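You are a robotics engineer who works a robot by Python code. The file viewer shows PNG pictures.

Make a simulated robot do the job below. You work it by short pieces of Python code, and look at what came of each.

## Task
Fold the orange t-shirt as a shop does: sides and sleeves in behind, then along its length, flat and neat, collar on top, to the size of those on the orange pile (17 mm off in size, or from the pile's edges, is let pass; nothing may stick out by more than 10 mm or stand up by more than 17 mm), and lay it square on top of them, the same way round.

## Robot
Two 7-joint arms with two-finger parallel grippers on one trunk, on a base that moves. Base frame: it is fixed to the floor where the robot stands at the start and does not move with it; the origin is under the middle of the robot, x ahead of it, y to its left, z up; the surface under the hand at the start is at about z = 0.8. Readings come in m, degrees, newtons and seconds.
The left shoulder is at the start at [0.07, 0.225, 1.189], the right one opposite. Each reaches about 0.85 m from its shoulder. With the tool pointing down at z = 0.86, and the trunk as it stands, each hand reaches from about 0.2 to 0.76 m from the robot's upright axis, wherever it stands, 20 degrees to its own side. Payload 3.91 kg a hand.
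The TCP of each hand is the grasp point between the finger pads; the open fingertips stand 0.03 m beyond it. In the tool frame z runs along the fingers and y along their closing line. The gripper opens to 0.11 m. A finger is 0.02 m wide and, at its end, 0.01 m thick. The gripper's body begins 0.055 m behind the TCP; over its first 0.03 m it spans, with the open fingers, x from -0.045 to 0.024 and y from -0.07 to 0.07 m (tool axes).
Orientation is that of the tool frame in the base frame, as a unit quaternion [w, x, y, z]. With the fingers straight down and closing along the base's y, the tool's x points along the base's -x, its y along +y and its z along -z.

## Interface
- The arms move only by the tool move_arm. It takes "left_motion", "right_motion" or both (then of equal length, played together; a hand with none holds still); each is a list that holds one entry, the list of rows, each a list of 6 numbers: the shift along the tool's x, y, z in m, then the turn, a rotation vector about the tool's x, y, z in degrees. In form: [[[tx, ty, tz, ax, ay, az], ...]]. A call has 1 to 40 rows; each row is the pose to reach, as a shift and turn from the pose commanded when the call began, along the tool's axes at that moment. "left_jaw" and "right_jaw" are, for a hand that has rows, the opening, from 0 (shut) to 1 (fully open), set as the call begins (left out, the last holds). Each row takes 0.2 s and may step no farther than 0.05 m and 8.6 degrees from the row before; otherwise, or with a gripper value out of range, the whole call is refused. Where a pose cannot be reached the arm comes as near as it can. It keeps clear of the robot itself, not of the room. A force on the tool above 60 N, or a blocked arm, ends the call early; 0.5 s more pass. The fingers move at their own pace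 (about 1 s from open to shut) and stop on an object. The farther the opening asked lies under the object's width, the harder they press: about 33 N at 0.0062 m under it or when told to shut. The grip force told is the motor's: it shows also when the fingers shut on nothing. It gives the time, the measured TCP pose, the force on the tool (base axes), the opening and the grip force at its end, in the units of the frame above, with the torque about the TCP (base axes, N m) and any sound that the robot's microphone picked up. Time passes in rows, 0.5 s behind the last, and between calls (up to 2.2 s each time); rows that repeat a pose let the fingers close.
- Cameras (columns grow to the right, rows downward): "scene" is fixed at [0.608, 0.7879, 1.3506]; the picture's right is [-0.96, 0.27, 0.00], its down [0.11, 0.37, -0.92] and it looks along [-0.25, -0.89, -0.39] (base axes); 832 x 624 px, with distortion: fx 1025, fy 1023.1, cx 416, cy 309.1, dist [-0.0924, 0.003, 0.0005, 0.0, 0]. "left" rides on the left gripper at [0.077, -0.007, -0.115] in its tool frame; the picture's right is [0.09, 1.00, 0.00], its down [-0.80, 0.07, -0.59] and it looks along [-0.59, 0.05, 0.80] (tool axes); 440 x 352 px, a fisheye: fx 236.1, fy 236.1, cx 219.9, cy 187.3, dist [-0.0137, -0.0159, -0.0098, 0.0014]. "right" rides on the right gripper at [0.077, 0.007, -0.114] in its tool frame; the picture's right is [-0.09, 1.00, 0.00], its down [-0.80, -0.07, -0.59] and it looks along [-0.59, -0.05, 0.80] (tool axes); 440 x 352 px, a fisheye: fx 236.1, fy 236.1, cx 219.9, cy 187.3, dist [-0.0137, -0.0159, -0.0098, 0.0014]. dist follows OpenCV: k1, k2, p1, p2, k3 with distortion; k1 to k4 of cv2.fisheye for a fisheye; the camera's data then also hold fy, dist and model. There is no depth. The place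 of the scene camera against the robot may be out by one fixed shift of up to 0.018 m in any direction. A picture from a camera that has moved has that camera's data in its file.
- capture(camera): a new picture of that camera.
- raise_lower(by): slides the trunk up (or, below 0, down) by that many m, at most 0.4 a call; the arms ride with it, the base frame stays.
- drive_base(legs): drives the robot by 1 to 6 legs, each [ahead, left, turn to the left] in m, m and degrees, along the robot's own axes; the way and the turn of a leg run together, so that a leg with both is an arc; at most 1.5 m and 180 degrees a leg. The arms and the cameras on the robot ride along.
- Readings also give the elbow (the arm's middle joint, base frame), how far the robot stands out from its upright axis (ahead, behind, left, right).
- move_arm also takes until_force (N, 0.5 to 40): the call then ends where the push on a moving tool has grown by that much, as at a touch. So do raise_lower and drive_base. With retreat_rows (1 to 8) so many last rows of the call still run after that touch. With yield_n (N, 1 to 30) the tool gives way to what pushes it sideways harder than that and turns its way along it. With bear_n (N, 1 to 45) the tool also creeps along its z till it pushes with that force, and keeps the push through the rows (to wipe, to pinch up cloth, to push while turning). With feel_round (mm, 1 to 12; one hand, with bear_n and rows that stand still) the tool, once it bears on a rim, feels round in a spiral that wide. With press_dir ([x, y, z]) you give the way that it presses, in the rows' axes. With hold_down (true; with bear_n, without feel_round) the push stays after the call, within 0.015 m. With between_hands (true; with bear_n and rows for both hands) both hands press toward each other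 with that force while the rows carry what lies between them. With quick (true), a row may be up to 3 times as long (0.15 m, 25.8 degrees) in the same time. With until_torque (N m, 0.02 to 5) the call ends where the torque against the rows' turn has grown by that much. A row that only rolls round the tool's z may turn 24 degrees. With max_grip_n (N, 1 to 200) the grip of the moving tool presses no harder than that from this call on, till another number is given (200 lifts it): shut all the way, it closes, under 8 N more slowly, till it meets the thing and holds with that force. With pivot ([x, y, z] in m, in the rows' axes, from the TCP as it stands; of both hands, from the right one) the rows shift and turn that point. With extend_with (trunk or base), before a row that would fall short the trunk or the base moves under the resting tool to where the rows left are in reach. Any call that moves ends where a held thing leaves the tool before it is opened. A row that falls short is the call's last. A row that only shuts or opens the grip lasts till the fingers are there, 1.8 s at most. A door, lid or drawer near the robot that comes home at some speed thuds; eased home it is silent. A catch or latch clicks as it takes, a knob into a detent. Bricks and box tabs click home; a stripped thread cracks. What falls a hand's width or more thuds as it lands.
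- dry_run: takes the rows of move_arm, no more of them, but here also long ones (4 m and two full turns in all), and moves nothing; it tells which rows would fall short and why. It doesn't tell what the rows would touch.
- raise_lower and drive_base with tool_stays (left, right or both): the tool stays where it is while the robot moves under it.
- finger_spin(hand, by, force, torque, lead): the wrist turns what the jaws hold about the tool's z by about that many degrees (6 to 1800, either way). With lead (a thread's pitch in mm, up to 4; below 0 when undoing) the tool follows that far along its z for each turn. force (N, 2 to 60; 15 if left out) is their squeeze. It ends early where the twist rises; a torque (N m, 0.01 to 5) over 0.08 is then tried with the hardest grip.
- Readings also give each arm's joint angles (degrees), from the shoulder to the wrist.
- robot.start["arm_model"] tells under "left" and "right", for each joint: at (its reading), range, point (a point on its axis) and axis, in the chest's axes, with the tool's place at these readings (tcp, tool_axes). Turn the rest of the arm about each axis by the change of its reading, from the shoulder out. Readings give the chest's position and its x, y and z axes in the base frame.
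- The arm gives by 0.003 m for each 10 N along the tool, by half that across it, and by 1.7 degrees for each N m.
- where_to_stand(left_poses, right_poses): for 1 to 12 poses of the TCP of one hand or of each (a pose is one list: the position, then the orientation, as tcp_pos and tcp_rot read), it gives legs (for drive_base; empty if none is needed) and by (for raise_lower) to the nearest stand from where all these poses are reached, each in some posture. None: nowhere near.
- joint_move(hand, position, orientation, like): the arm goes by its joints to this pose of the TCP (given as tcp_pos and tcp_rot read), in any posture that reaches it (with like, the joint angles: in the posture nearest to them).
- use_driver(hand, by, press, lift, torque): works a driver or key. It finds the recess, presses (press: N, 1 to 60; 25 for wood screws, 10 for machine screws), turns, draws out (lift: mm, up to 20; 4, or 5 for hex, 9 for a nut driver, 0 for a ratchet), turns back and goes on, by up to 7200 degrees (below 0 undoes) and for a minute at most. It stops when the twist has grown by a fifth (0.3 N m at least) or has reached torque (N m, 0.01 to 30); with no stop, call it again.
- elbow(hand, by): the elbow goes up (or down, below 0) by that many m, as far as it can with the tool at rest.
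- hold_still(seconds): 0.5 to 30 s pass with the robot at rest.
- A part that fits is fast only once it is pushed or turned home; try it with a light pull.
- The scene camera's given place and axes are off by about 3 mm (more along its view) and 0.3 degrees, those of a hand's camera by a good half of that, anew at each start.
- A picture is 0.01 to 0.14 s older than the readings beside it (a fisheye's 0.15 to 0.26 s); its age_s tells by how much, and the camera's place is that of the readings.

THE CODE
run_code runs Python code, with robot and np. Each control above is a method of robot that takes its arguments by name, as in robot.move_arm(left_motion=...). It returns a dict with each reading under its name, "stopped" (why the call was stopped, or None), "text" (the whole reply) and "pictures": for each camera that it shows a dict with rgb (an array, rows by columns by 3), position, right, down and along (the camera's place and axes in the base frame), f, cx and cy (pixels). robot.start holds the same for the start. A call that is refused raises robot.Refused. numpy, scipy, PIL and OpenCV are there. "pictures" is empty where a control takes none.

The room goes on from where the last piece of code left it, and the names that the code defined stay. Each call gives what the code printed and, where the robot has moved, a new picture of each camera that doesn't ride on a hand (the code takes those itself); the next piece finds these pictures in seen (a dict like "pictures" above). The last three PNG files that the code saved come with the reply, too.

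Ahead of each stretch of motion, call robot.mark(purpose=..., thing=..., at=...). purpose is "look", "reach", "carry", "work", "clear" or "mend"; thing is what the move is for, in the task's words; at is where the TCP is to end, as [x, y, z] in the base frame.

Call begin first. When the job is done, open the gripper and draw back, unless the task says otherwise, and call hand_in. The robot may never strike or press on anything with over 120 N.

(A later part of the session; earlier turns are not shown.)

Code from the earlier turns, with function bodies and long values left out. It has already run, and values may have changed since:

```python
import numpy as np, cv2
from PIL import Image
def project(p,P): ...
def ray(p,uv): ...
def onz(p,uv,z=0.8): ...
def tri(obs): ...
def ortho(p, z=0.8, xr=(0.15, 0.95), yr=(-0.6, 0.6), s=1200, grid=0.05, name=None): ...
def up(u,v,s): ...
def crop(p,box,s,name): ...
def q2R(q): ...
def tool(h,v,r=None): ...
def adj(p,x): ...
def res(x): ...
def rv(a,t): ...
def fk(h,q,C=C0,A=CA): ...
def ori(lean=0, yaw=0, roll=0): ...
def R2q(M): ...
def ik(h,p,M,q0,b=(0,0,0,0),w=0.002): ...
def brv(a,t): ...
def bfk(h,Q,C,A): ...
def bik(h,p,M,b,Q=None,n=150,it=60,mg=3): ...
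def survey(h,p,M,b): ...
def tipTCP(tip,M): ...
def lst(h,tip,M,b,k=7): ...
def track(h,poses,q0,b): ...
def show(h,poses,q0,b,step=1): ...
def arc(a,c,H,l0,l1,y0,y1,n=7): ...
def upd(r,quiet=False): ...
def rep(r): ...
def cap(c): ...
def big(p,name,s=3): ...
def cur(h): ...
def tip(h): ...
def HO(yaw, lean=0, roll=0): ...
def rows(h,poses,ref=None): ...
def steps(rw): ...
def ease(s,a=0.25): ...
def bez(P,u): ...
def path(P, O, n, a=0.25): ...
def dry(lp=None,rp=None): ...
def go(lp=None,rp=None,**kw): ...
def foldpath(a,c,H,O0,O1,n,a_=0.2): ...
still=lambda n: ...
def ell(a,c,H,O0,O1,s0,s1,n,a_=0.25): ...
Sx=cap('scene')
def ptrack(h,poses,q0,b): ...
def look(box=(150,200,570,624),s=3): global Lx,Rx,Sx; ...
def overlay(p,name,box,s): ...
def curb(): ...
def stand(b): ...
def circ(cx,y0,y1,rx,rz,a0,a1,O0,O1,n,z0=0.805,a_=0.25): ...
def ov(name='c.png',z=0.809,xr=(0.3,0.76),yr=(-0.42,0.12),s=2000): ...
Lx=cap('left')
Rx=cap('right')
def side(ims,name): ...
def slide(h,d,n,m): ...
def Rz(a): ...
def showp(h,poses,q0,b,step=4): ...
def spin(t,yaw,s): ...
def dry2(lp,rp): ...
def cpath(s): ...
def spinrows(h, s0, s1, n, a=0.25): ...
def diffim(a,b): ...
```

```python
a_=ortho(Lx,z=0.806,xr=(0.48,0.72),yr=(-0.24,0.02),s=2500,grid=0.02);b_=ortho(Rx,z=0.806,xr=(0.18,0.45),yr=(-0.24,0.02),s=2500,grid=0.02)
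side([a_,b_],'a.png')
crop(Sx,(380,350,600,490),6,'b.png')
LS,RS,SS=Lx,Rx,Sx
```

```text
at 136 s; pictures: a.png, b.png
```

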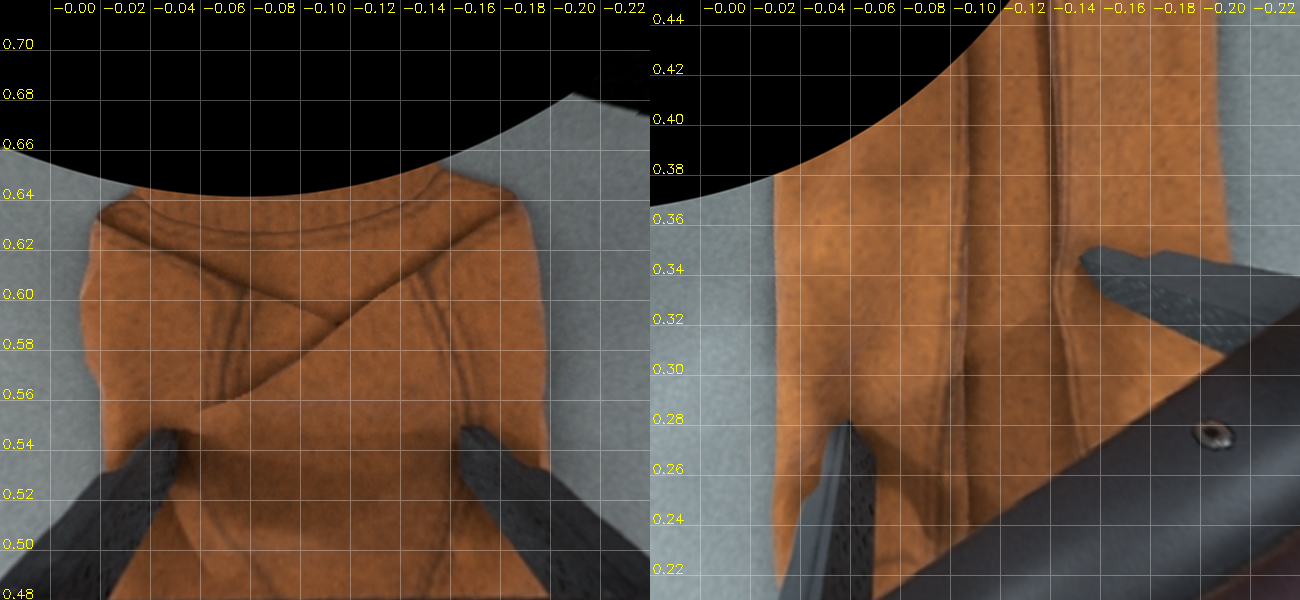

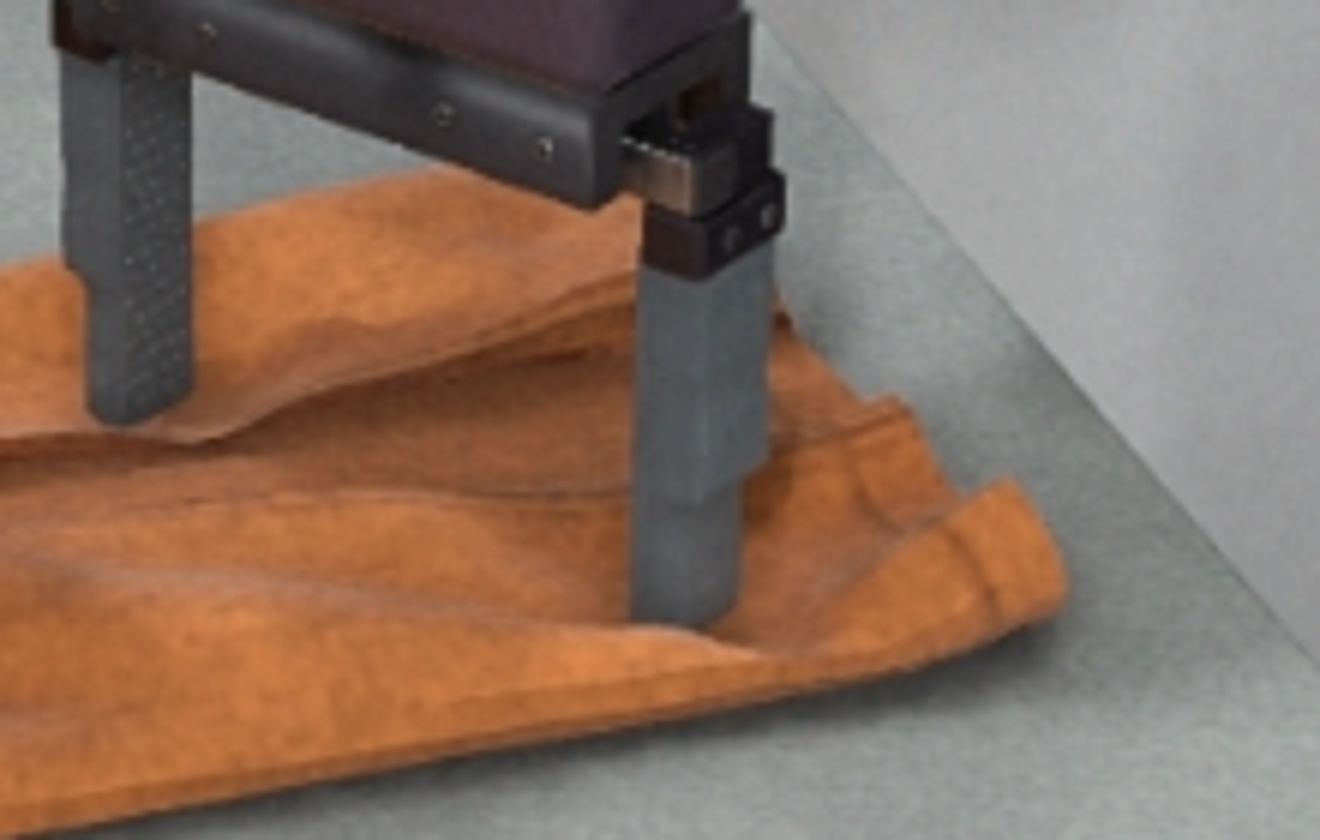

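```python
robot.mark(purpose='reach',thing='orange t-shirt (hem corners)',at=[0.23,-0.055,0.88])
tl,tr=tip('left'),tip('right')
lp=path([tl,tl+[0,0,0.05],(0.53,-0.09,0.875),(0.49,-0.06,0.88)],[(-180,0,0),(-180,0,0),(-170,0,0),(-150,0,0)],9)
rp=path([tr,tr+[0,0,0.05],(0.30,-0.13,0.875),(0.27,-0.165,0.87)],[(215,0,0),(215,0,0),(225,0,0),(245,0,0)],9)
dry(lp,rp)
go(lp,rp,left_jaw=1.0,right_jaw=1.0)
look(box=(80,330,600,560),s=3)
```

```text
steps L (np.float64(0.017), np.float64(7.0))
steps R (np.float64(0.017), np.float64(7.0))
every row is in reach
t 139.7 stopped None base [0.0243, -0.0522, 0.1] chest [0.0361, -0.0611, 1.293] out [0.55, 0.26, 0.31, 0.46]
  l tip [0.4883, -0.0577, 0.8778] z [0.0, -0.0, -1.0] x [0.87, 0.5, -0.0] F [-0.3, -0.2, 0.5] gap 0.1101 grip 0.1 q [92.5, 8.0, -116.0, 86.3, -64.0, 3.6, 18.6] el [0.394, 0.197, 1.297]
  r tip [0.2701, -0.1629, 0.8683] z [-0.0, 0.0, -1.0] x [0.42, 0.91, 0.0] F [2.0, 0.2, -2.3] gap 0.1094 grip 0.0 q [-10.7, 34.0, -54.2, 135.3, 40.6, -104.4, 135.8] el [0.058, -0.431, 1.037]
  extra {"left joints allow a turn about the tool's z of": [210.0, -160.0], "right joints allow a turn about the tool's z of": [50.0, 0.0], 'stops so far': 1}
at 140 s; pictures: scene, a.png, b.png
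```

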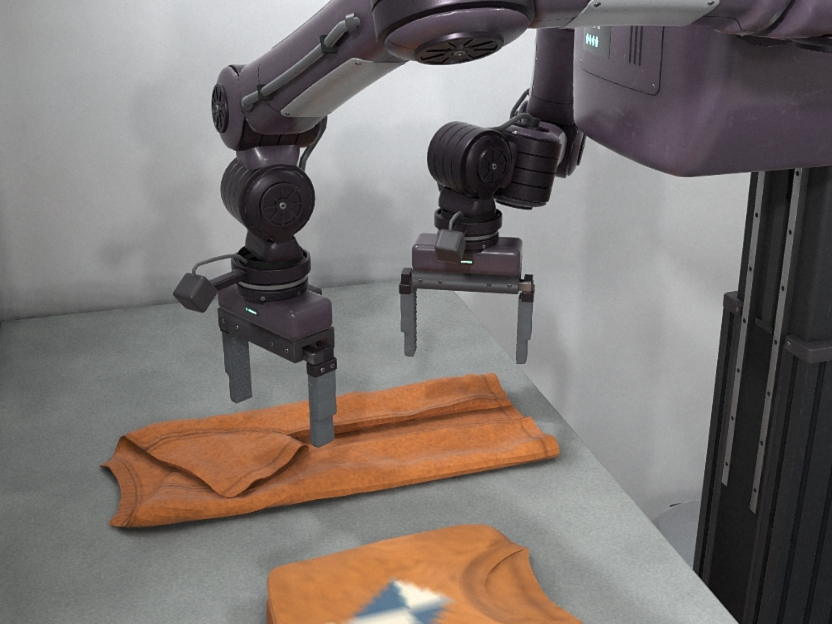

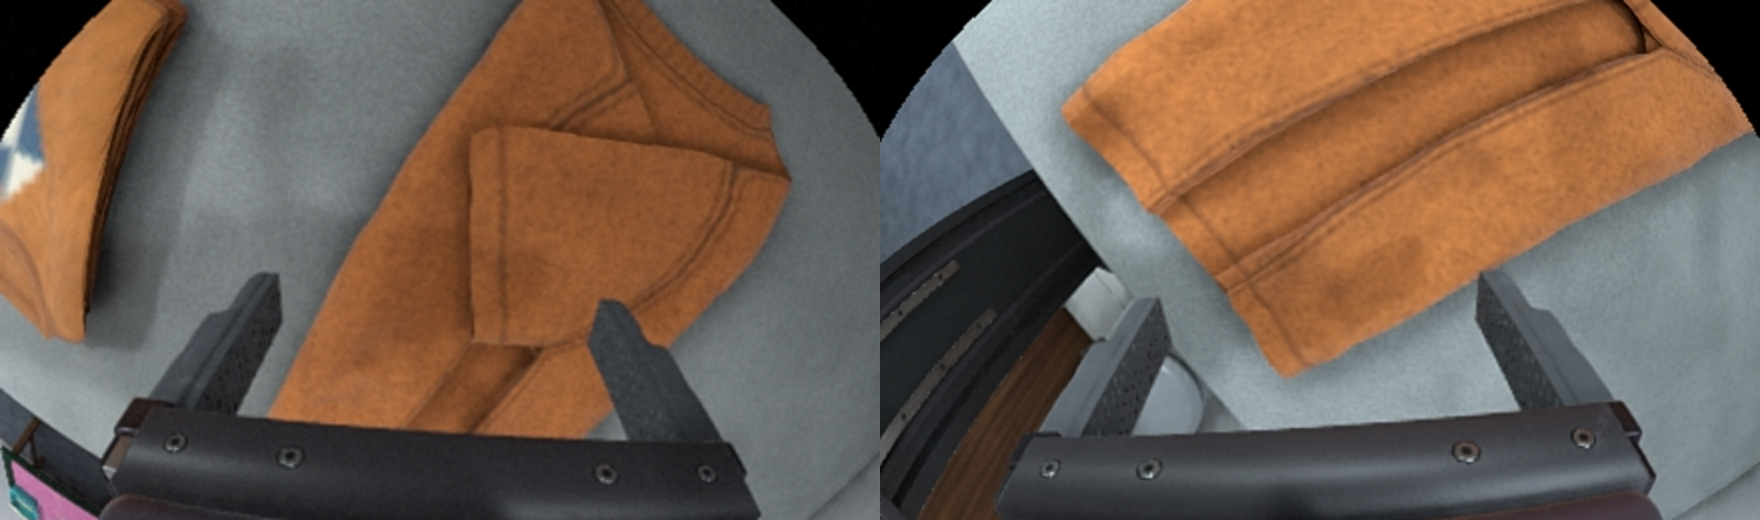

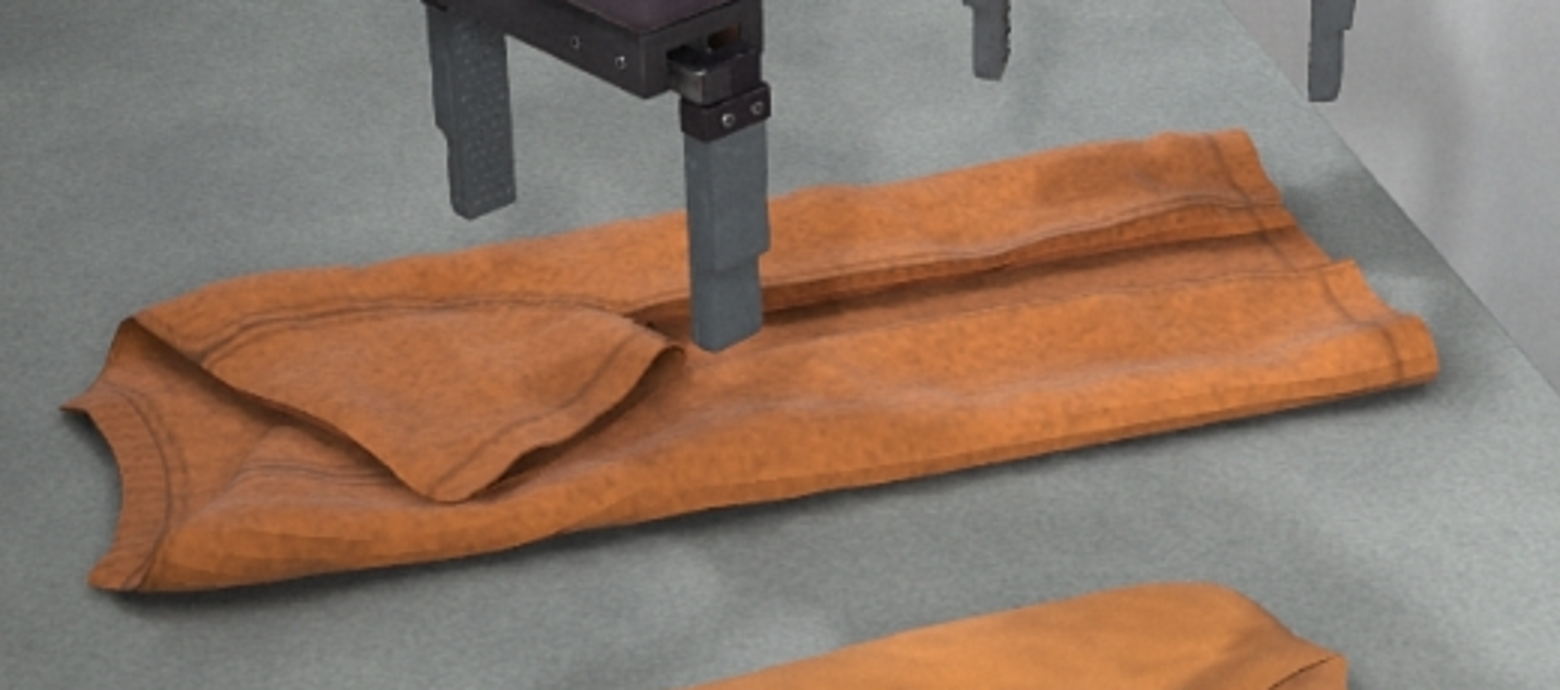

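```python
def gray(p):
    g=p['rgb'].astype(np.float32)@np.array([0.6,0.3,0.1],np.float32);return np.log(g+5)
def sweep(ps,xr,yr,zr=(0.795,0.84),dz=0.001,s=1000,win=5,pairs=None):
    H=int((xr[1]-xr[0])*s);W=int((yr[1]-yr[0])*s)
    X,Y=np.meshgrid(xr[1]-np.arange(H)/s,yr[1]-np.arange(W)/s,indexing='ij')
    zs=np.arange(zr[0],zr[1],dz);G=[gray(p) for p in ps];sc=[]
    pairs=pairs or [(i,j) for i in range(len(ps)) for j in range(i)]
    bl=lambda a,k:cv2.GaussianBlur(a,(0,0),k)
    for z in zs:
        I=[];V=[]
        for p,g in zip(ps,G):
            uv=project(p,np.stack([X,Y,np.full_like(X,z)],-1)).astype(np.float32)
            i=cv2.remap(g,uv[...,0],uv[...,1],cv2.INTER_CUBIC,borderMode=cv2.BORDER_REPLICATE)
            c=cv2.remap(p['rgb'],uv[...,0],uv[...,1],cv2.INTER_LINEAR).astype(np.float32)
            V.append((c[...,0]>1.35*c[...,2]+5).astype(np.float32))
            I.append(np.clip(bl(i,0.0010*s)-bl(i,0.003*s),-0.03,0.03))
        t=0;w=1e-3
        for i,j in pairs:
            v=V[i]*V[j];n=bl(I[i]*I[j]*v,win*s/1000)/np.sqrt(bl(I[i]**2*v,win*s/1000)*bl(I[j]**2*v,win*s/1000)+1e-12);vv=bl(v,win*s/1000)
            t=t+n*vv;w=w+vv
        sc.append(t/np.maximum(w,0.7))
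    sc=np.array(sc);return zs[sc.argmax(0)],sc.max(0),X,Y
def showh(Z,Cf,xr,yr,name,z0=0.8,z1=0.835,thr=0.45,up_=2.5,s=1000):
    im=cv2.applyColorMap(np.clip((Z-z0)/(z1-z0)*255,0,255).astype(np.uint8),cv2.COLORMAP_TURBO)[...,::-1].copy();im[Cf<thr]=60
    im=cv2.resize(im,None,fx=up_,fy=up_,interpolation=cv2.INTER_NEAREST)
    for x in np.arange(np.ceil(xr[0]/0.02)*0.02,xr[1],0.02):
        for y in np.arange(np.ceil(yr[0]/0.02)*0.02,yr[1],0.02):
            r,c=int((xr[1]-x)*s),int((yr[1]-y)*s)
            if r<Z.shape[0] and c<Z.shape[1] and Cf[r,c]>=thr: cv2.putText(im,f'{(Z[r,c]-z0)*1000:.0f}',(int(c*up_)-8,int(r*up_)+4),0,0.45,(255,255,255),1)
        cv2.putText(im,f'{x:.2f}',(0,int((xr[1]-x)*s*up_)+4),0,0.4,(255,255,0),1)
    for y in np.arange(np.ceil(yr[0]/0.04)*0.04,yr[1],0.04): cv2.putText(im,f'{y:.2f}',(int((yr[1]-y)*s*up_)-15,10),0,0.4,(255,255,0),1)
    if name: Image.fromarray(im).save(name)
    return im
xr,yr=(0.19,0.68),(-0.24,0.02)
Z,Cf,_,_=sweep([Lx,Rx,Sx],xr,yr)
h_=showh(Z,Cf,xr,yr,None,thr=0.35)
side([h_,ortho(Lx,z=0.81,xr=xr,yr=yr,s=2500,grid=0.02),ortho(Rx,z=0.81,xr=xr,yr=yr,s=2500,grid=0.02)],'a.png')
```

```text
at 140 s; pictures: a.png
```

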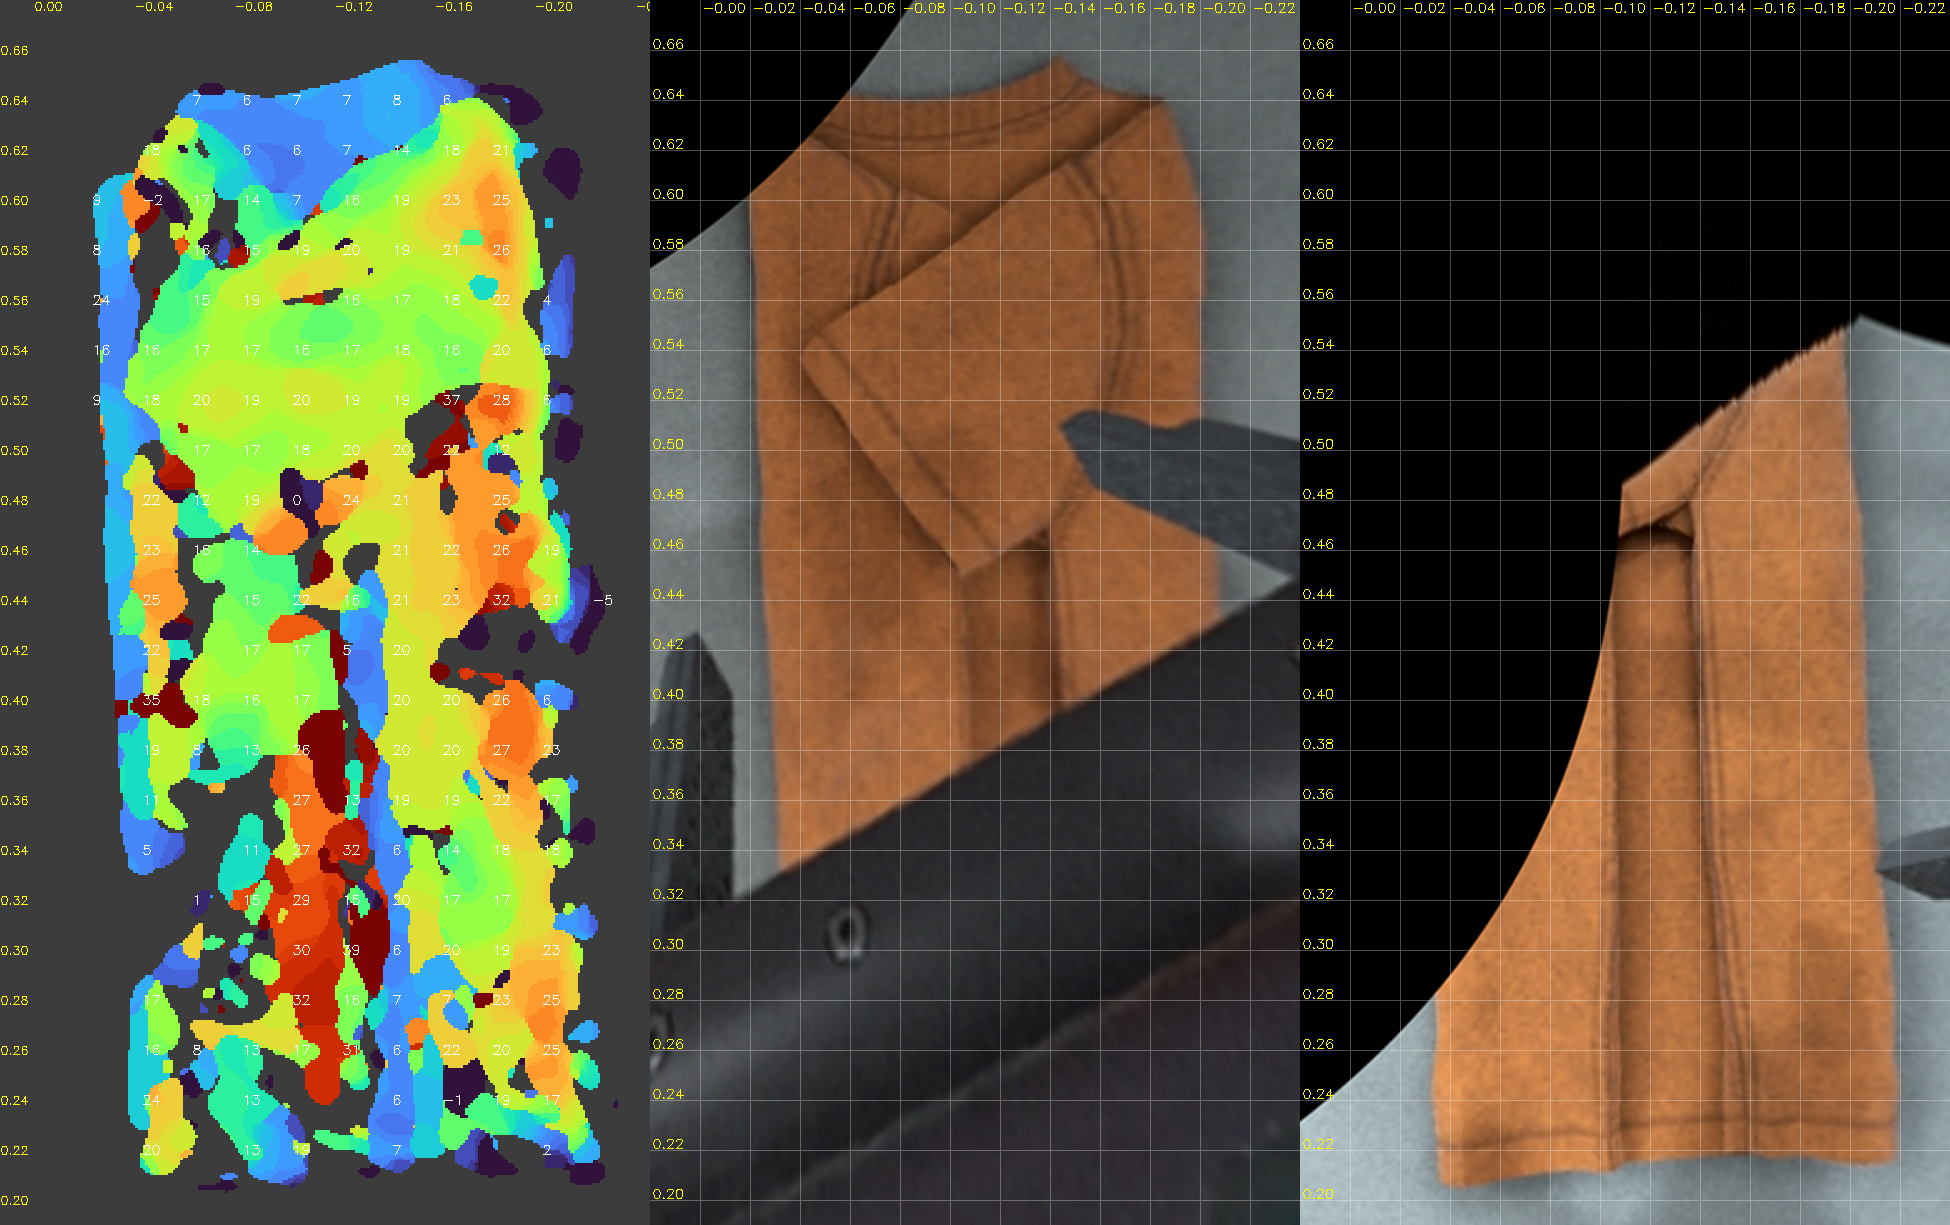

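```python
robot.mark(purpose='work',thing='orange t-shirt (crease the side folds flat)',at=[0.555,-0.028,0.835])
def press(x,y,sg,yaw,d=0.010,zt=0.829,zb=0.8045):
    # sg=+1: the outside is +y
    M=HO(yaw);e=Rz(yaw+90)@np.array([0,1.,0])*sg
    return [(np.array([x,y,z])+e*k*d,M) for z,k in ((zt,1),(0.821,0.75),(0.813,0.2),(0.807,0),(zb,0),(zb,0))]
tl,tr=tip('left'),tip('right')
pl=press(0.555,-0.028,1,-87);pr=press(0.557,-0.188,-1,274.5)
lp=path([tl,(0.50,-0.02,0.885),pl[0][0]+[0,0,0.04],pl[0][0]+[0,0,0.008]],[(-150,0,0),(-110,0,0),(-87,0,0),(-87,0,0)],15,a=0.15)+pl
rp=path([tr,(0.38,-0.21,0.87),pr[0][0]+[0,0,0.04],pr[0][0]+[0,0,0.008]],[(245,0,0),(262,0,0),(274.5,0,0),(274.5,0,0)],15,a=0.15)+pr
dry(lp,rp)
```

```text
steps L (np.float64(0.01), np.float64(8.4))
steps R (np.float64(0.031), np.float64(3.7))
every row is in reach
at 140 s; pictures: scene
```

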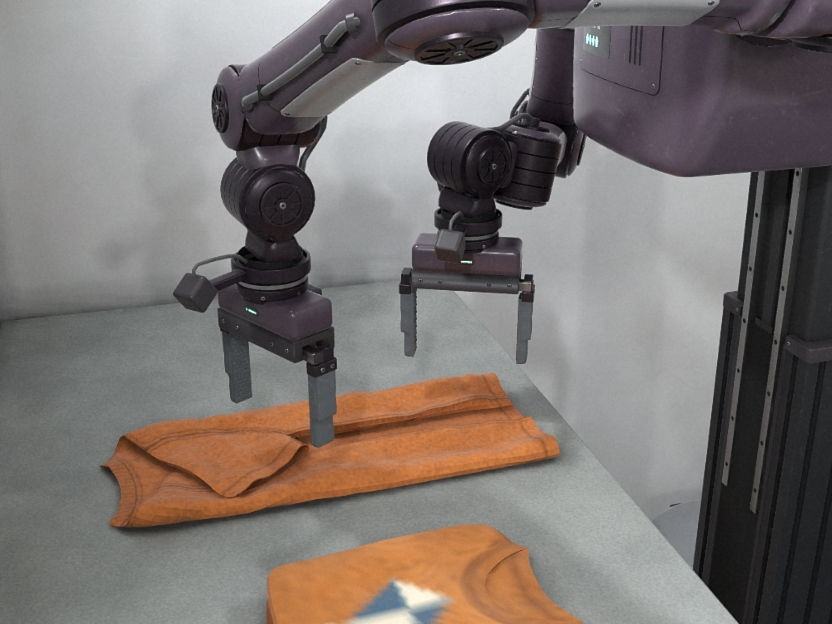

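```python
go(lp,rp)
look(box=(80,330,600,560),s=3)
```

```text
t 144.0 stopped None base [0.0243, -0.0523, 0.1] chest [0.037, -0.0605, 1.2935] out [0.6, 0.26, 0.31, 0.29]
  l tip [0.5545, -0.0281, 0.8059] z [0.0, 0.0, -1.0] x [-0.06, 1.0, 0.0] F [1.3, -2.4, 2.3] gap 0.1101 grip 0.0 q [78.2, 6.0, -110.8, 61.1, -64.6, -0.4, 60.5] el [0.387, 0.186, 1.225]
  r tip [0.5568, -0.1856, 0.806] z [-0.0, 0.01, -1.0] x [-0.08, 1.0, 0.01] F [-2.3, -0.1, 4.5] gap 0.1094 grip 0.0 q [17.6, -2.5, -18.6, 78.4, 28.9, -96.2, 75.4] el [0.203, -0.258, 1.013]
  extra {"left joints allow a turn about the tool's z of": [250.0, -210.0], "right joints allow a turn about the tool's z of": [150.0, -90.0], 'stops so far': 1}
at 144 s; pictures: scene, a.png, b.png
```

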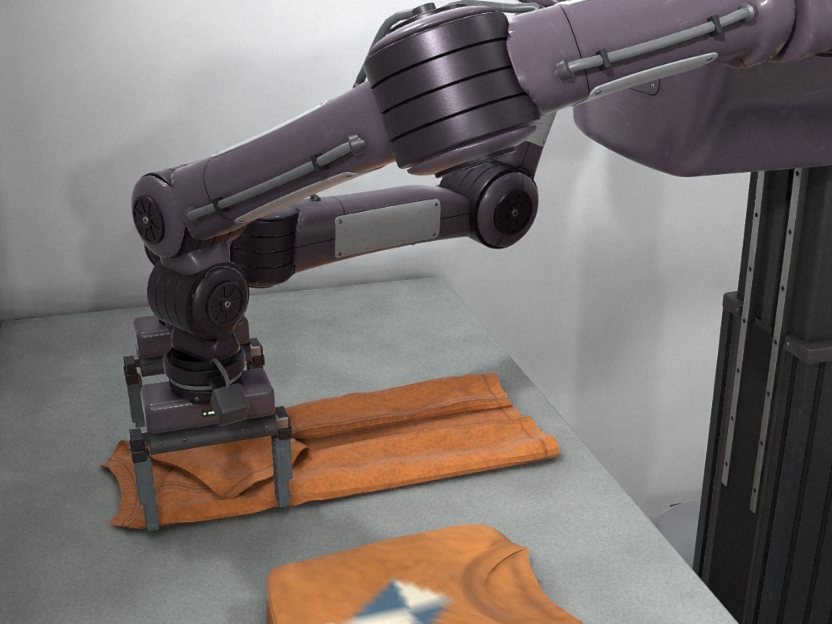

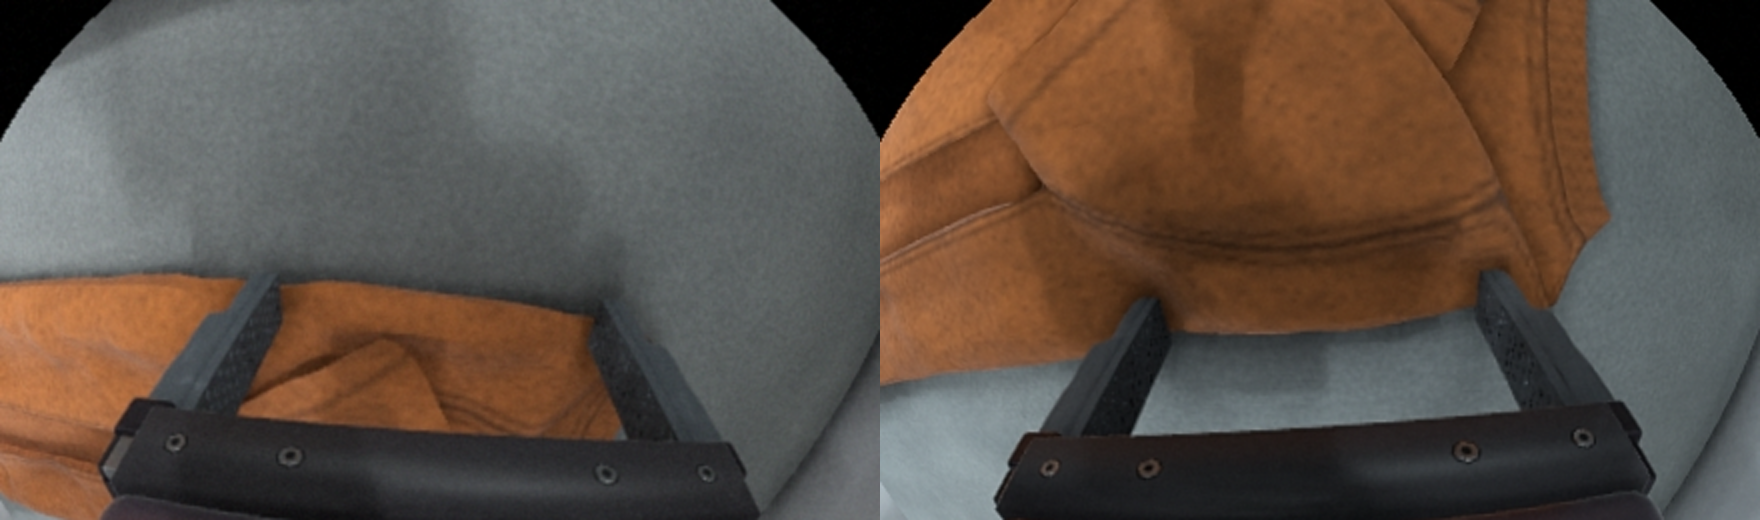

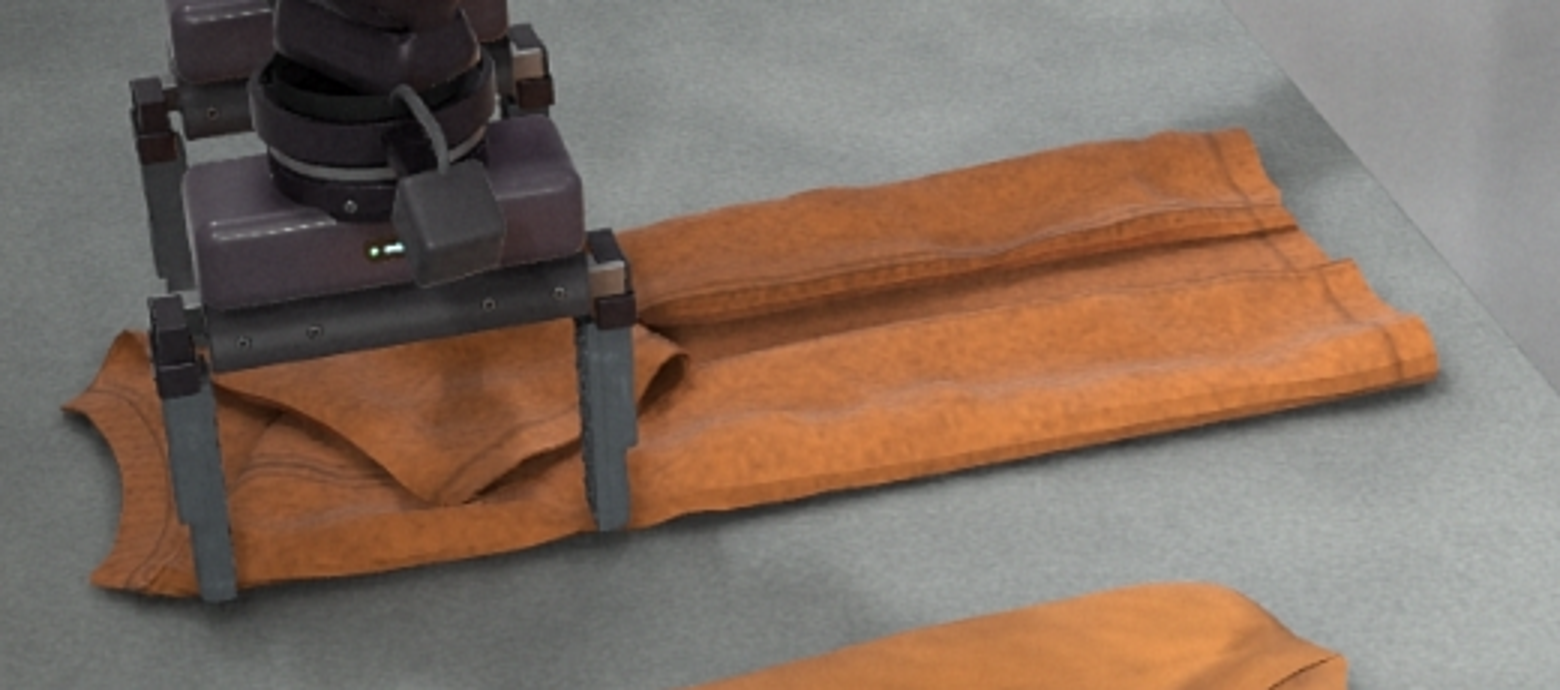

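```python
tl,tr=tip('left'),tip('right')
lp=path([tl,tl+[0,0,0.04],(0.495,-0.021,0.85)],[(-87,0,0)]*2,5)
rp=path([tr,tr+[0,0,0.04],(0.497,-0.205,0.85)],[(274.5,0,0),(274,0,0)],5)
go(lp,rp)
look(box=(80,330,600,560),s=3)
xr,yr=(0.36,0.68),(-0.24,0.02)
Z,Cf,_,_=sweep([Lx,Rx,Sx],xr,yr)
side([showh(Z,Cf,xr,yr,None,thr=0.35),ortho(Lx,z=0.81,xr=xr,yr=yr,s=2500,grid=0.02),ortho(Rx,z=0.81,xr=xr,yr=yr,s=2500,grid=0.02)],'a.png')
```

```text
t 146.2 stopped None base [0.0243, -0.0523, 0.1] chest [0.0375, -0.0606, 1.2918] out [0.54, 0.26, 0.35, 0.32]
  l tip [0.4957, -0.0206, 0.8496] z [-0.0, 0.0, -1.0] x [-0.05, 1.0, 0.0] F [0.7, 0.6, -0.2] gap 0.1101 grip 0.1 q [83.1, 15.5, -108.3, 84.7, -68.9, -5.2, 72.2] el [0.386, 0.235, 1.25]
  r tip [0.4969, -0.2064, 0.8492] z [0.0, -0.0, -1.0] x [-0.08, 1.0, -0.0] F [0.9, 0.3, -0.6] gap 0.1094 grip 0.1 q [8.9, 6.6, -23.3, 99.2, 31.4, -106.7, 77.7] el [0.158, -0.304, 0.999]
  extra {"left joints allow a turn about the tool's z of": [260.0, -110.0], "right joints allow a turn about the tool's z of": [120.0, -70.0], 'stops so far': 1}
at 146 s; pictures: scene, b.png, a.png
```

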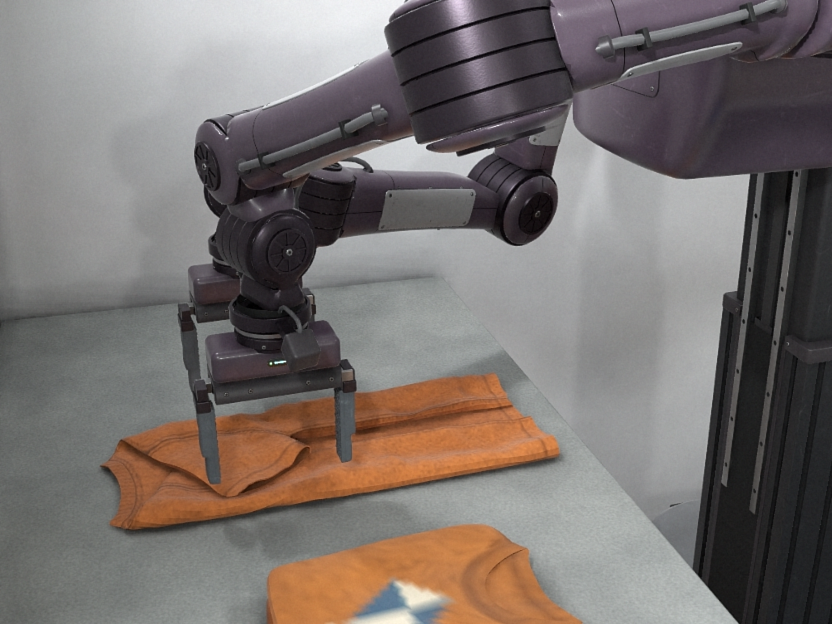

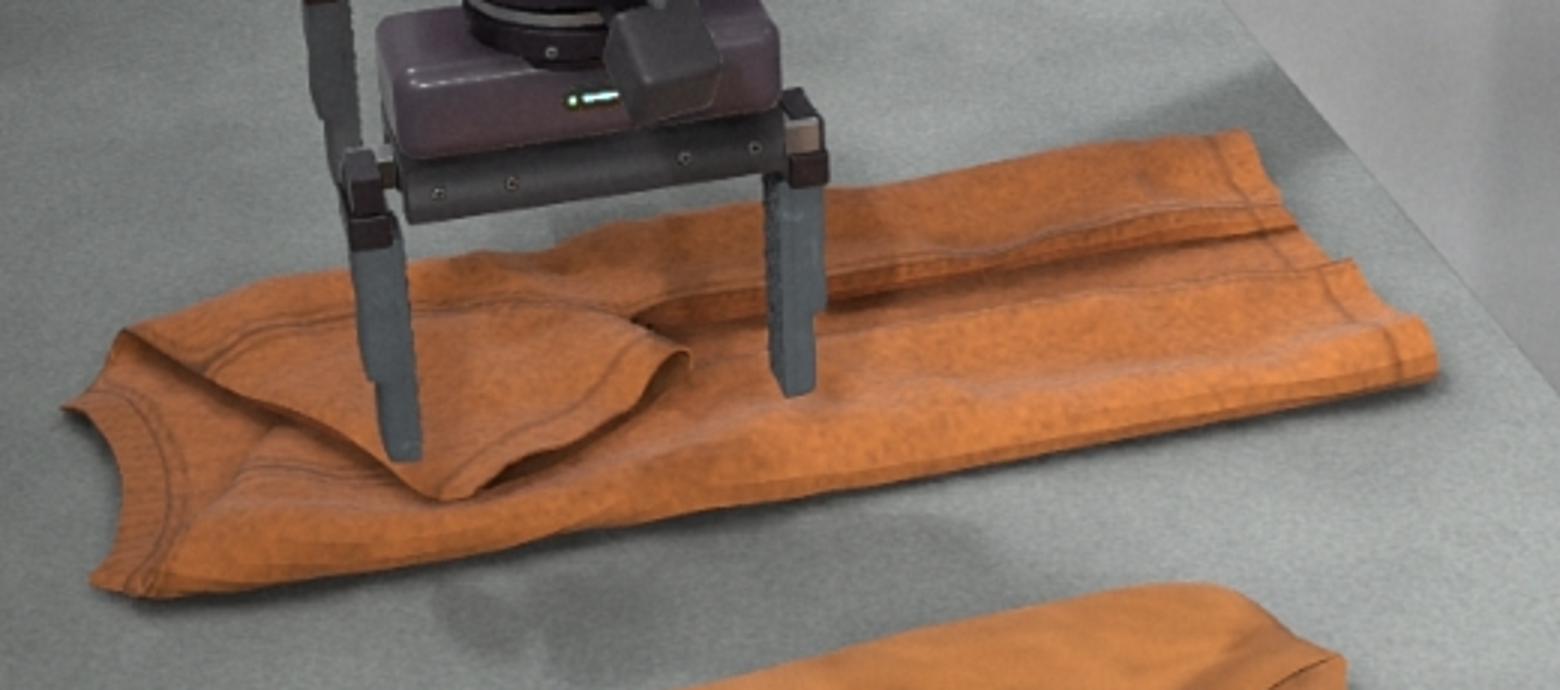

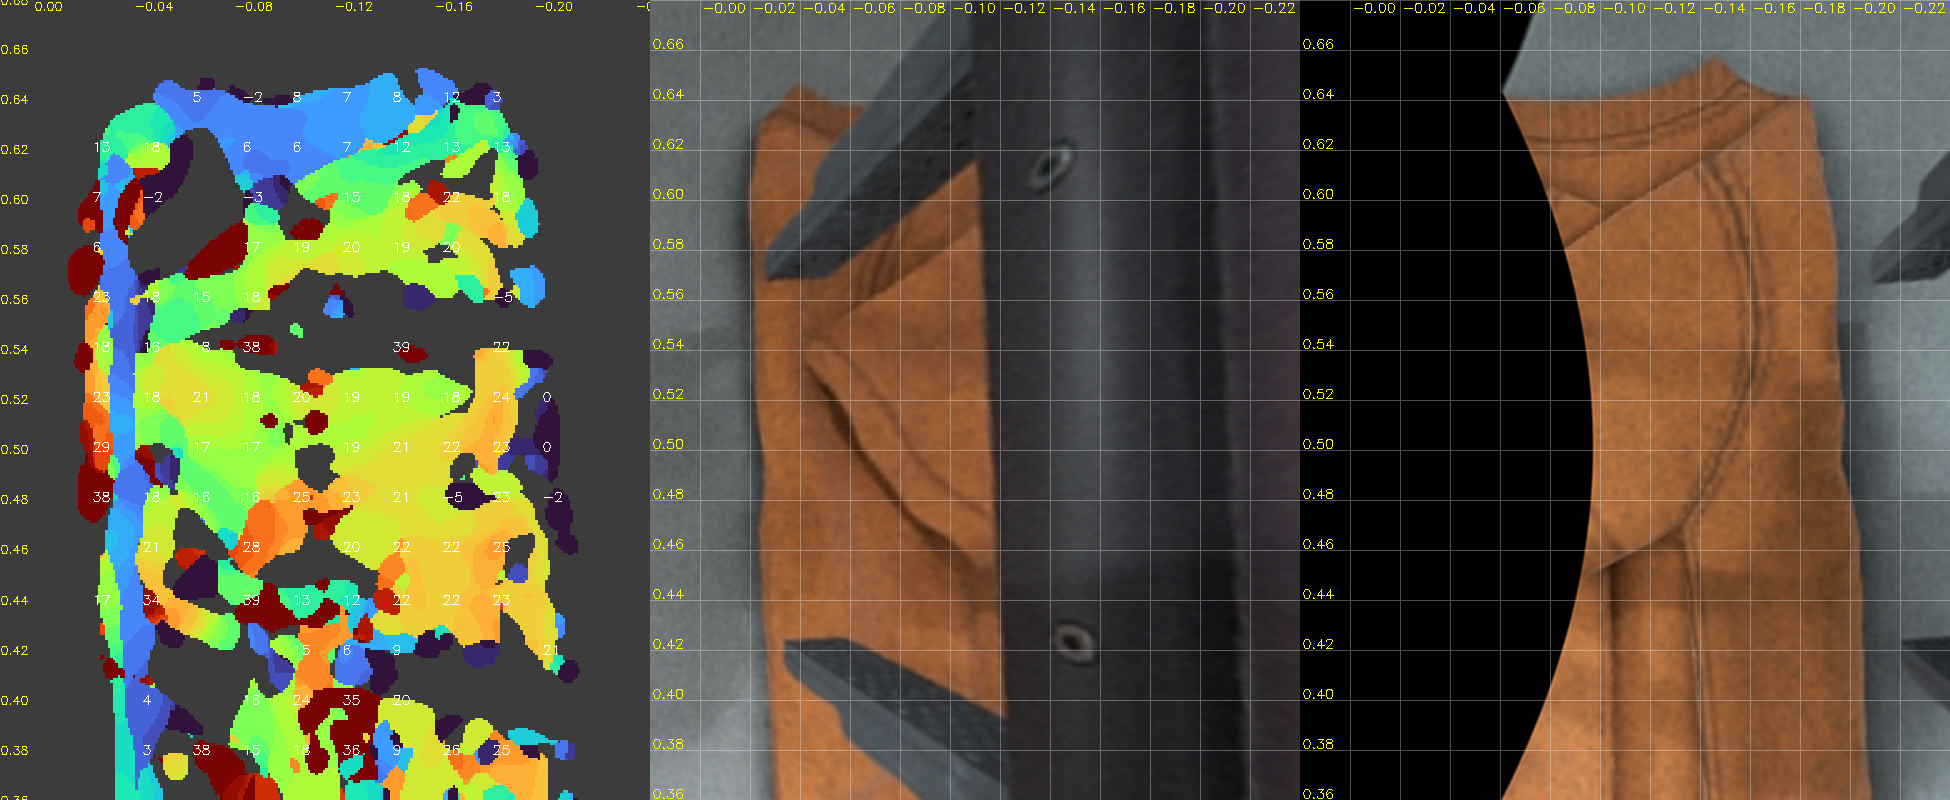

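```python
def iron(xl,yl,xr_,yr_,yawl=-87,yawr=274,d=0.006,zb=0.8055,n=7,hop=0.0):
    tl,tr=tip('left'),tip('right')
    pl=press(xl,yl,1,yawl,d=d,zb=zb)[:-1];pr=press(xr_,yr_,-1,yawr,d=d,zb=zb)[:-1]
    out=[]
    for t,p_,yw in((tl,pl,yawl),(tr,pr,yawr)):
        e=p_[0][0]+[0,0,0.006]
        out.append(path([t,t+[0,0,hop],e+[0,0,hop*0.4],e],[(yw,0,0)]*2,n,a=0.15)+p_)
    return out
lp,rp=iron(0.495,-0.030,0.497,-0.191)
go(lp,rp,left_jaw=0.04,right_jaw=0.04)
r=upd(robot.move_arm(left_motion=still(5),right_motion=still(5),left_jaw=1.0,right_jaw=1.0))
look(box=(80,330,600,560),s=3)
```

```text
t 149.2 stopped None base [0.0243, -0.0523, 0.1] chest [0.0372, -0.0606, 1.2918] out [0.53, 0.26, 0.34, 0.3]
  l tip [0.4953, -0.0303, 0.8053] z [-0.0, -0.0, -1.0] x [-0.06, 1.0, 0.0] F [1.0, 1.0, 3.7] gap 0.0198 grip 0.0 q [78.2, 11.9, -110.3, 77.8, -64.8, -6.9, 69.7] el [0.384, 0.216, 1.224]
  r tip [0.4973, -0.1916, 0.8062] z [0.0, 0.0, -1.0] x [-0.06, 1.0, -0.0] F [0.5, -0.7, 0.4] gap 0.019 grip 1.0 q [7.5, 2.9, -23.1, 92.7, 32.3, -99.3, 77.2] el [0.151, -0.285, 0.996]
  extra {"left joints allow a turn about the tool's z of": [260.0, -120.0], "right joints allow a turn about the tool's z of": [130.0, -80.0], 'stops so far': 1}
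t 151.9 stopped None base [0.0243, -0.0523, 0.1] chest [0.0367, -0.0606, 1.2918] out [0.54, 0.26, 0.34, 0.3]
  l tip [0.4952, -0.0303, 0.8052] z [0.0, -0.0, -1.0] x [-0.06, 1.0, -0.0] F [-1.3, 1.1, 2.3] gap 0.1098 grip 0.0 q [78.1, 11.9, -110.2, 77.8, -64.8, -7.1, 69.6] el [0.384, 0.217, 1.223]
  r tip [0.4965, -0.1913, 0.8064] z [0.0, -0.0, -1.0] x [-0.07, 1.0, -0.0] F [-1.7, -0.5, 2.3] gap 0.1098 grip 0.0 q [7.6, 3.0, -23.3, 92.6, 32.2, -99.5, 77.1] el [0.152, -0.285, 0.996]
  extra {'left_mean force': [-0.73, 0.99, 2.25], 'right_mean force': [-0.76, -0.33, 1.71], "left joints allow a turn about the tool's z of": [260.0, -120.0], "right joints allow a turn about the tool's z of": [130.0, -80.0], 'stops so far': 1}
at 152 s; pictures: scene, a.png, b.png
```

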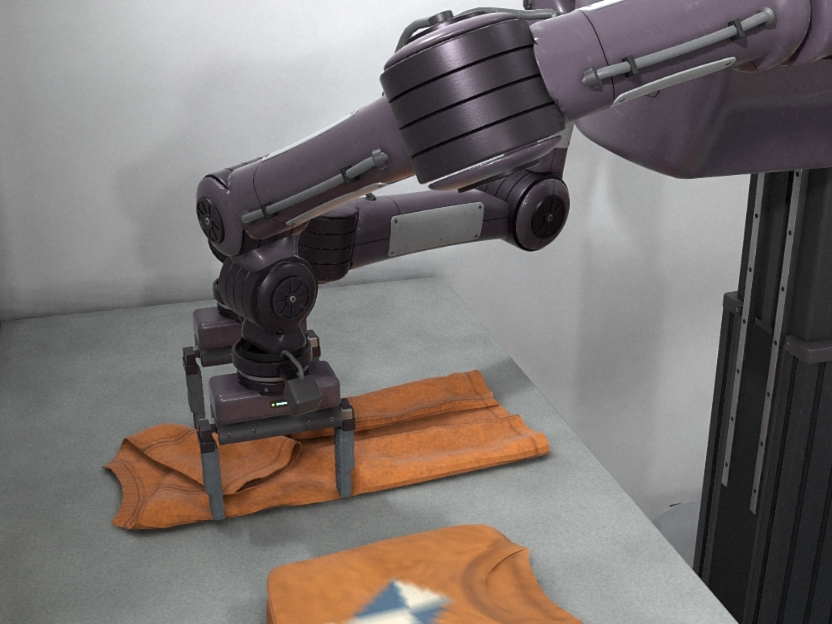

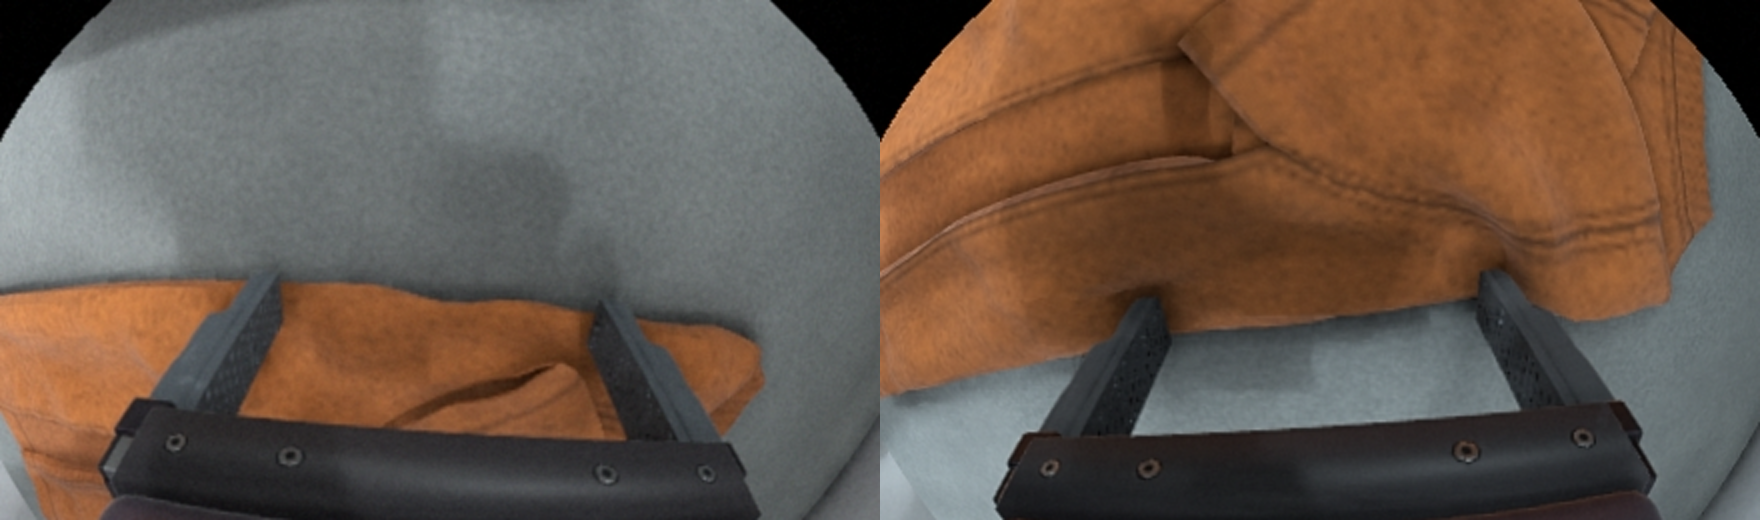

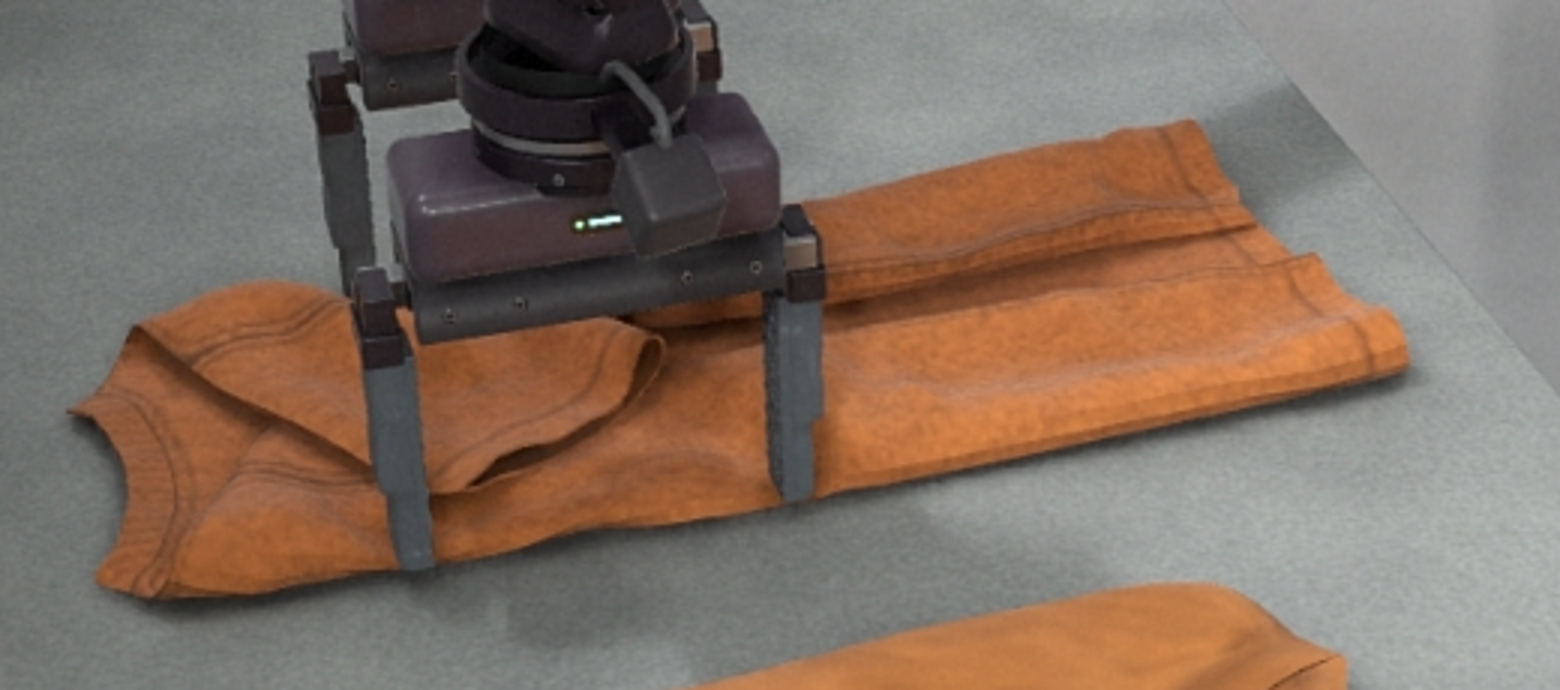

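```python
tl,tr=tip('left'),tip('right')
lp=path([tl,tl+[0,0,0.055],(0.47,-0.025,0.875)],[(-87,0,0)]*2,6)
rp=path([tr,tr+[0,0,0.055],(0.47,-0.195,0.868)],[(274,0,0)]*2,6)
go(lp,rp)
look(box=(80,330,600,560),s=3)
xr,yr=(0.2,0.68),(-0.24,0.02)
Z,Cf,_,_=sweep([Lx,Rx,Sx],xr,yr,zr=(0.798,0.845))
side([showh(Z,Cf,xr,yr,None,thr=0.35),ortho(Lx,z=0.81,xr=xr,yr=yr,s=2500,grid=0.02),ortho(Rx,z=0.81,xr=xr,yr=yr,s=2500,grid=0.02)],'a.png')
```

```text
t 153.6 stopped None base [0.0243, -0.0523, 0.1] chest [0.0372, -0.0606, 1.2933] out [0.52, 0.26, 0.36, 0.34]
  l tip [0.4692, -0.0249, 0.8745] z [0.0, 0.0, -1.0] x [-0.05, 1.0, 0.0] F [2.8, 1.1, -1.1] gap 0.1099 grip 0.0 q [84.6, 17.6, -106.0, 92.7, -72.0, -6.5, 77.6] el [0.384, 0.245, 1.26]
  r tip [0.4706, -0.1955, 0.8673] z [-0.0, -0.0, -1.0] x [-0.07, 1.0, -0.0] F [2.4, 1.3, -0.1] gap 0.1101 grip 0.1 q [6.9, 9.5, -27.1, 105.7, 32.8, -110.5, 81.4] el [0.147, -0.318, 1.0]
  extra {"left joints allow a turn about the tool's z of": [270.0, -100.0], "right joints allow a turn about the tool's z of": [110.0, -60.0], 'stops so far': 1}
at 154 s; pictures: scene, b.png, a.png
```

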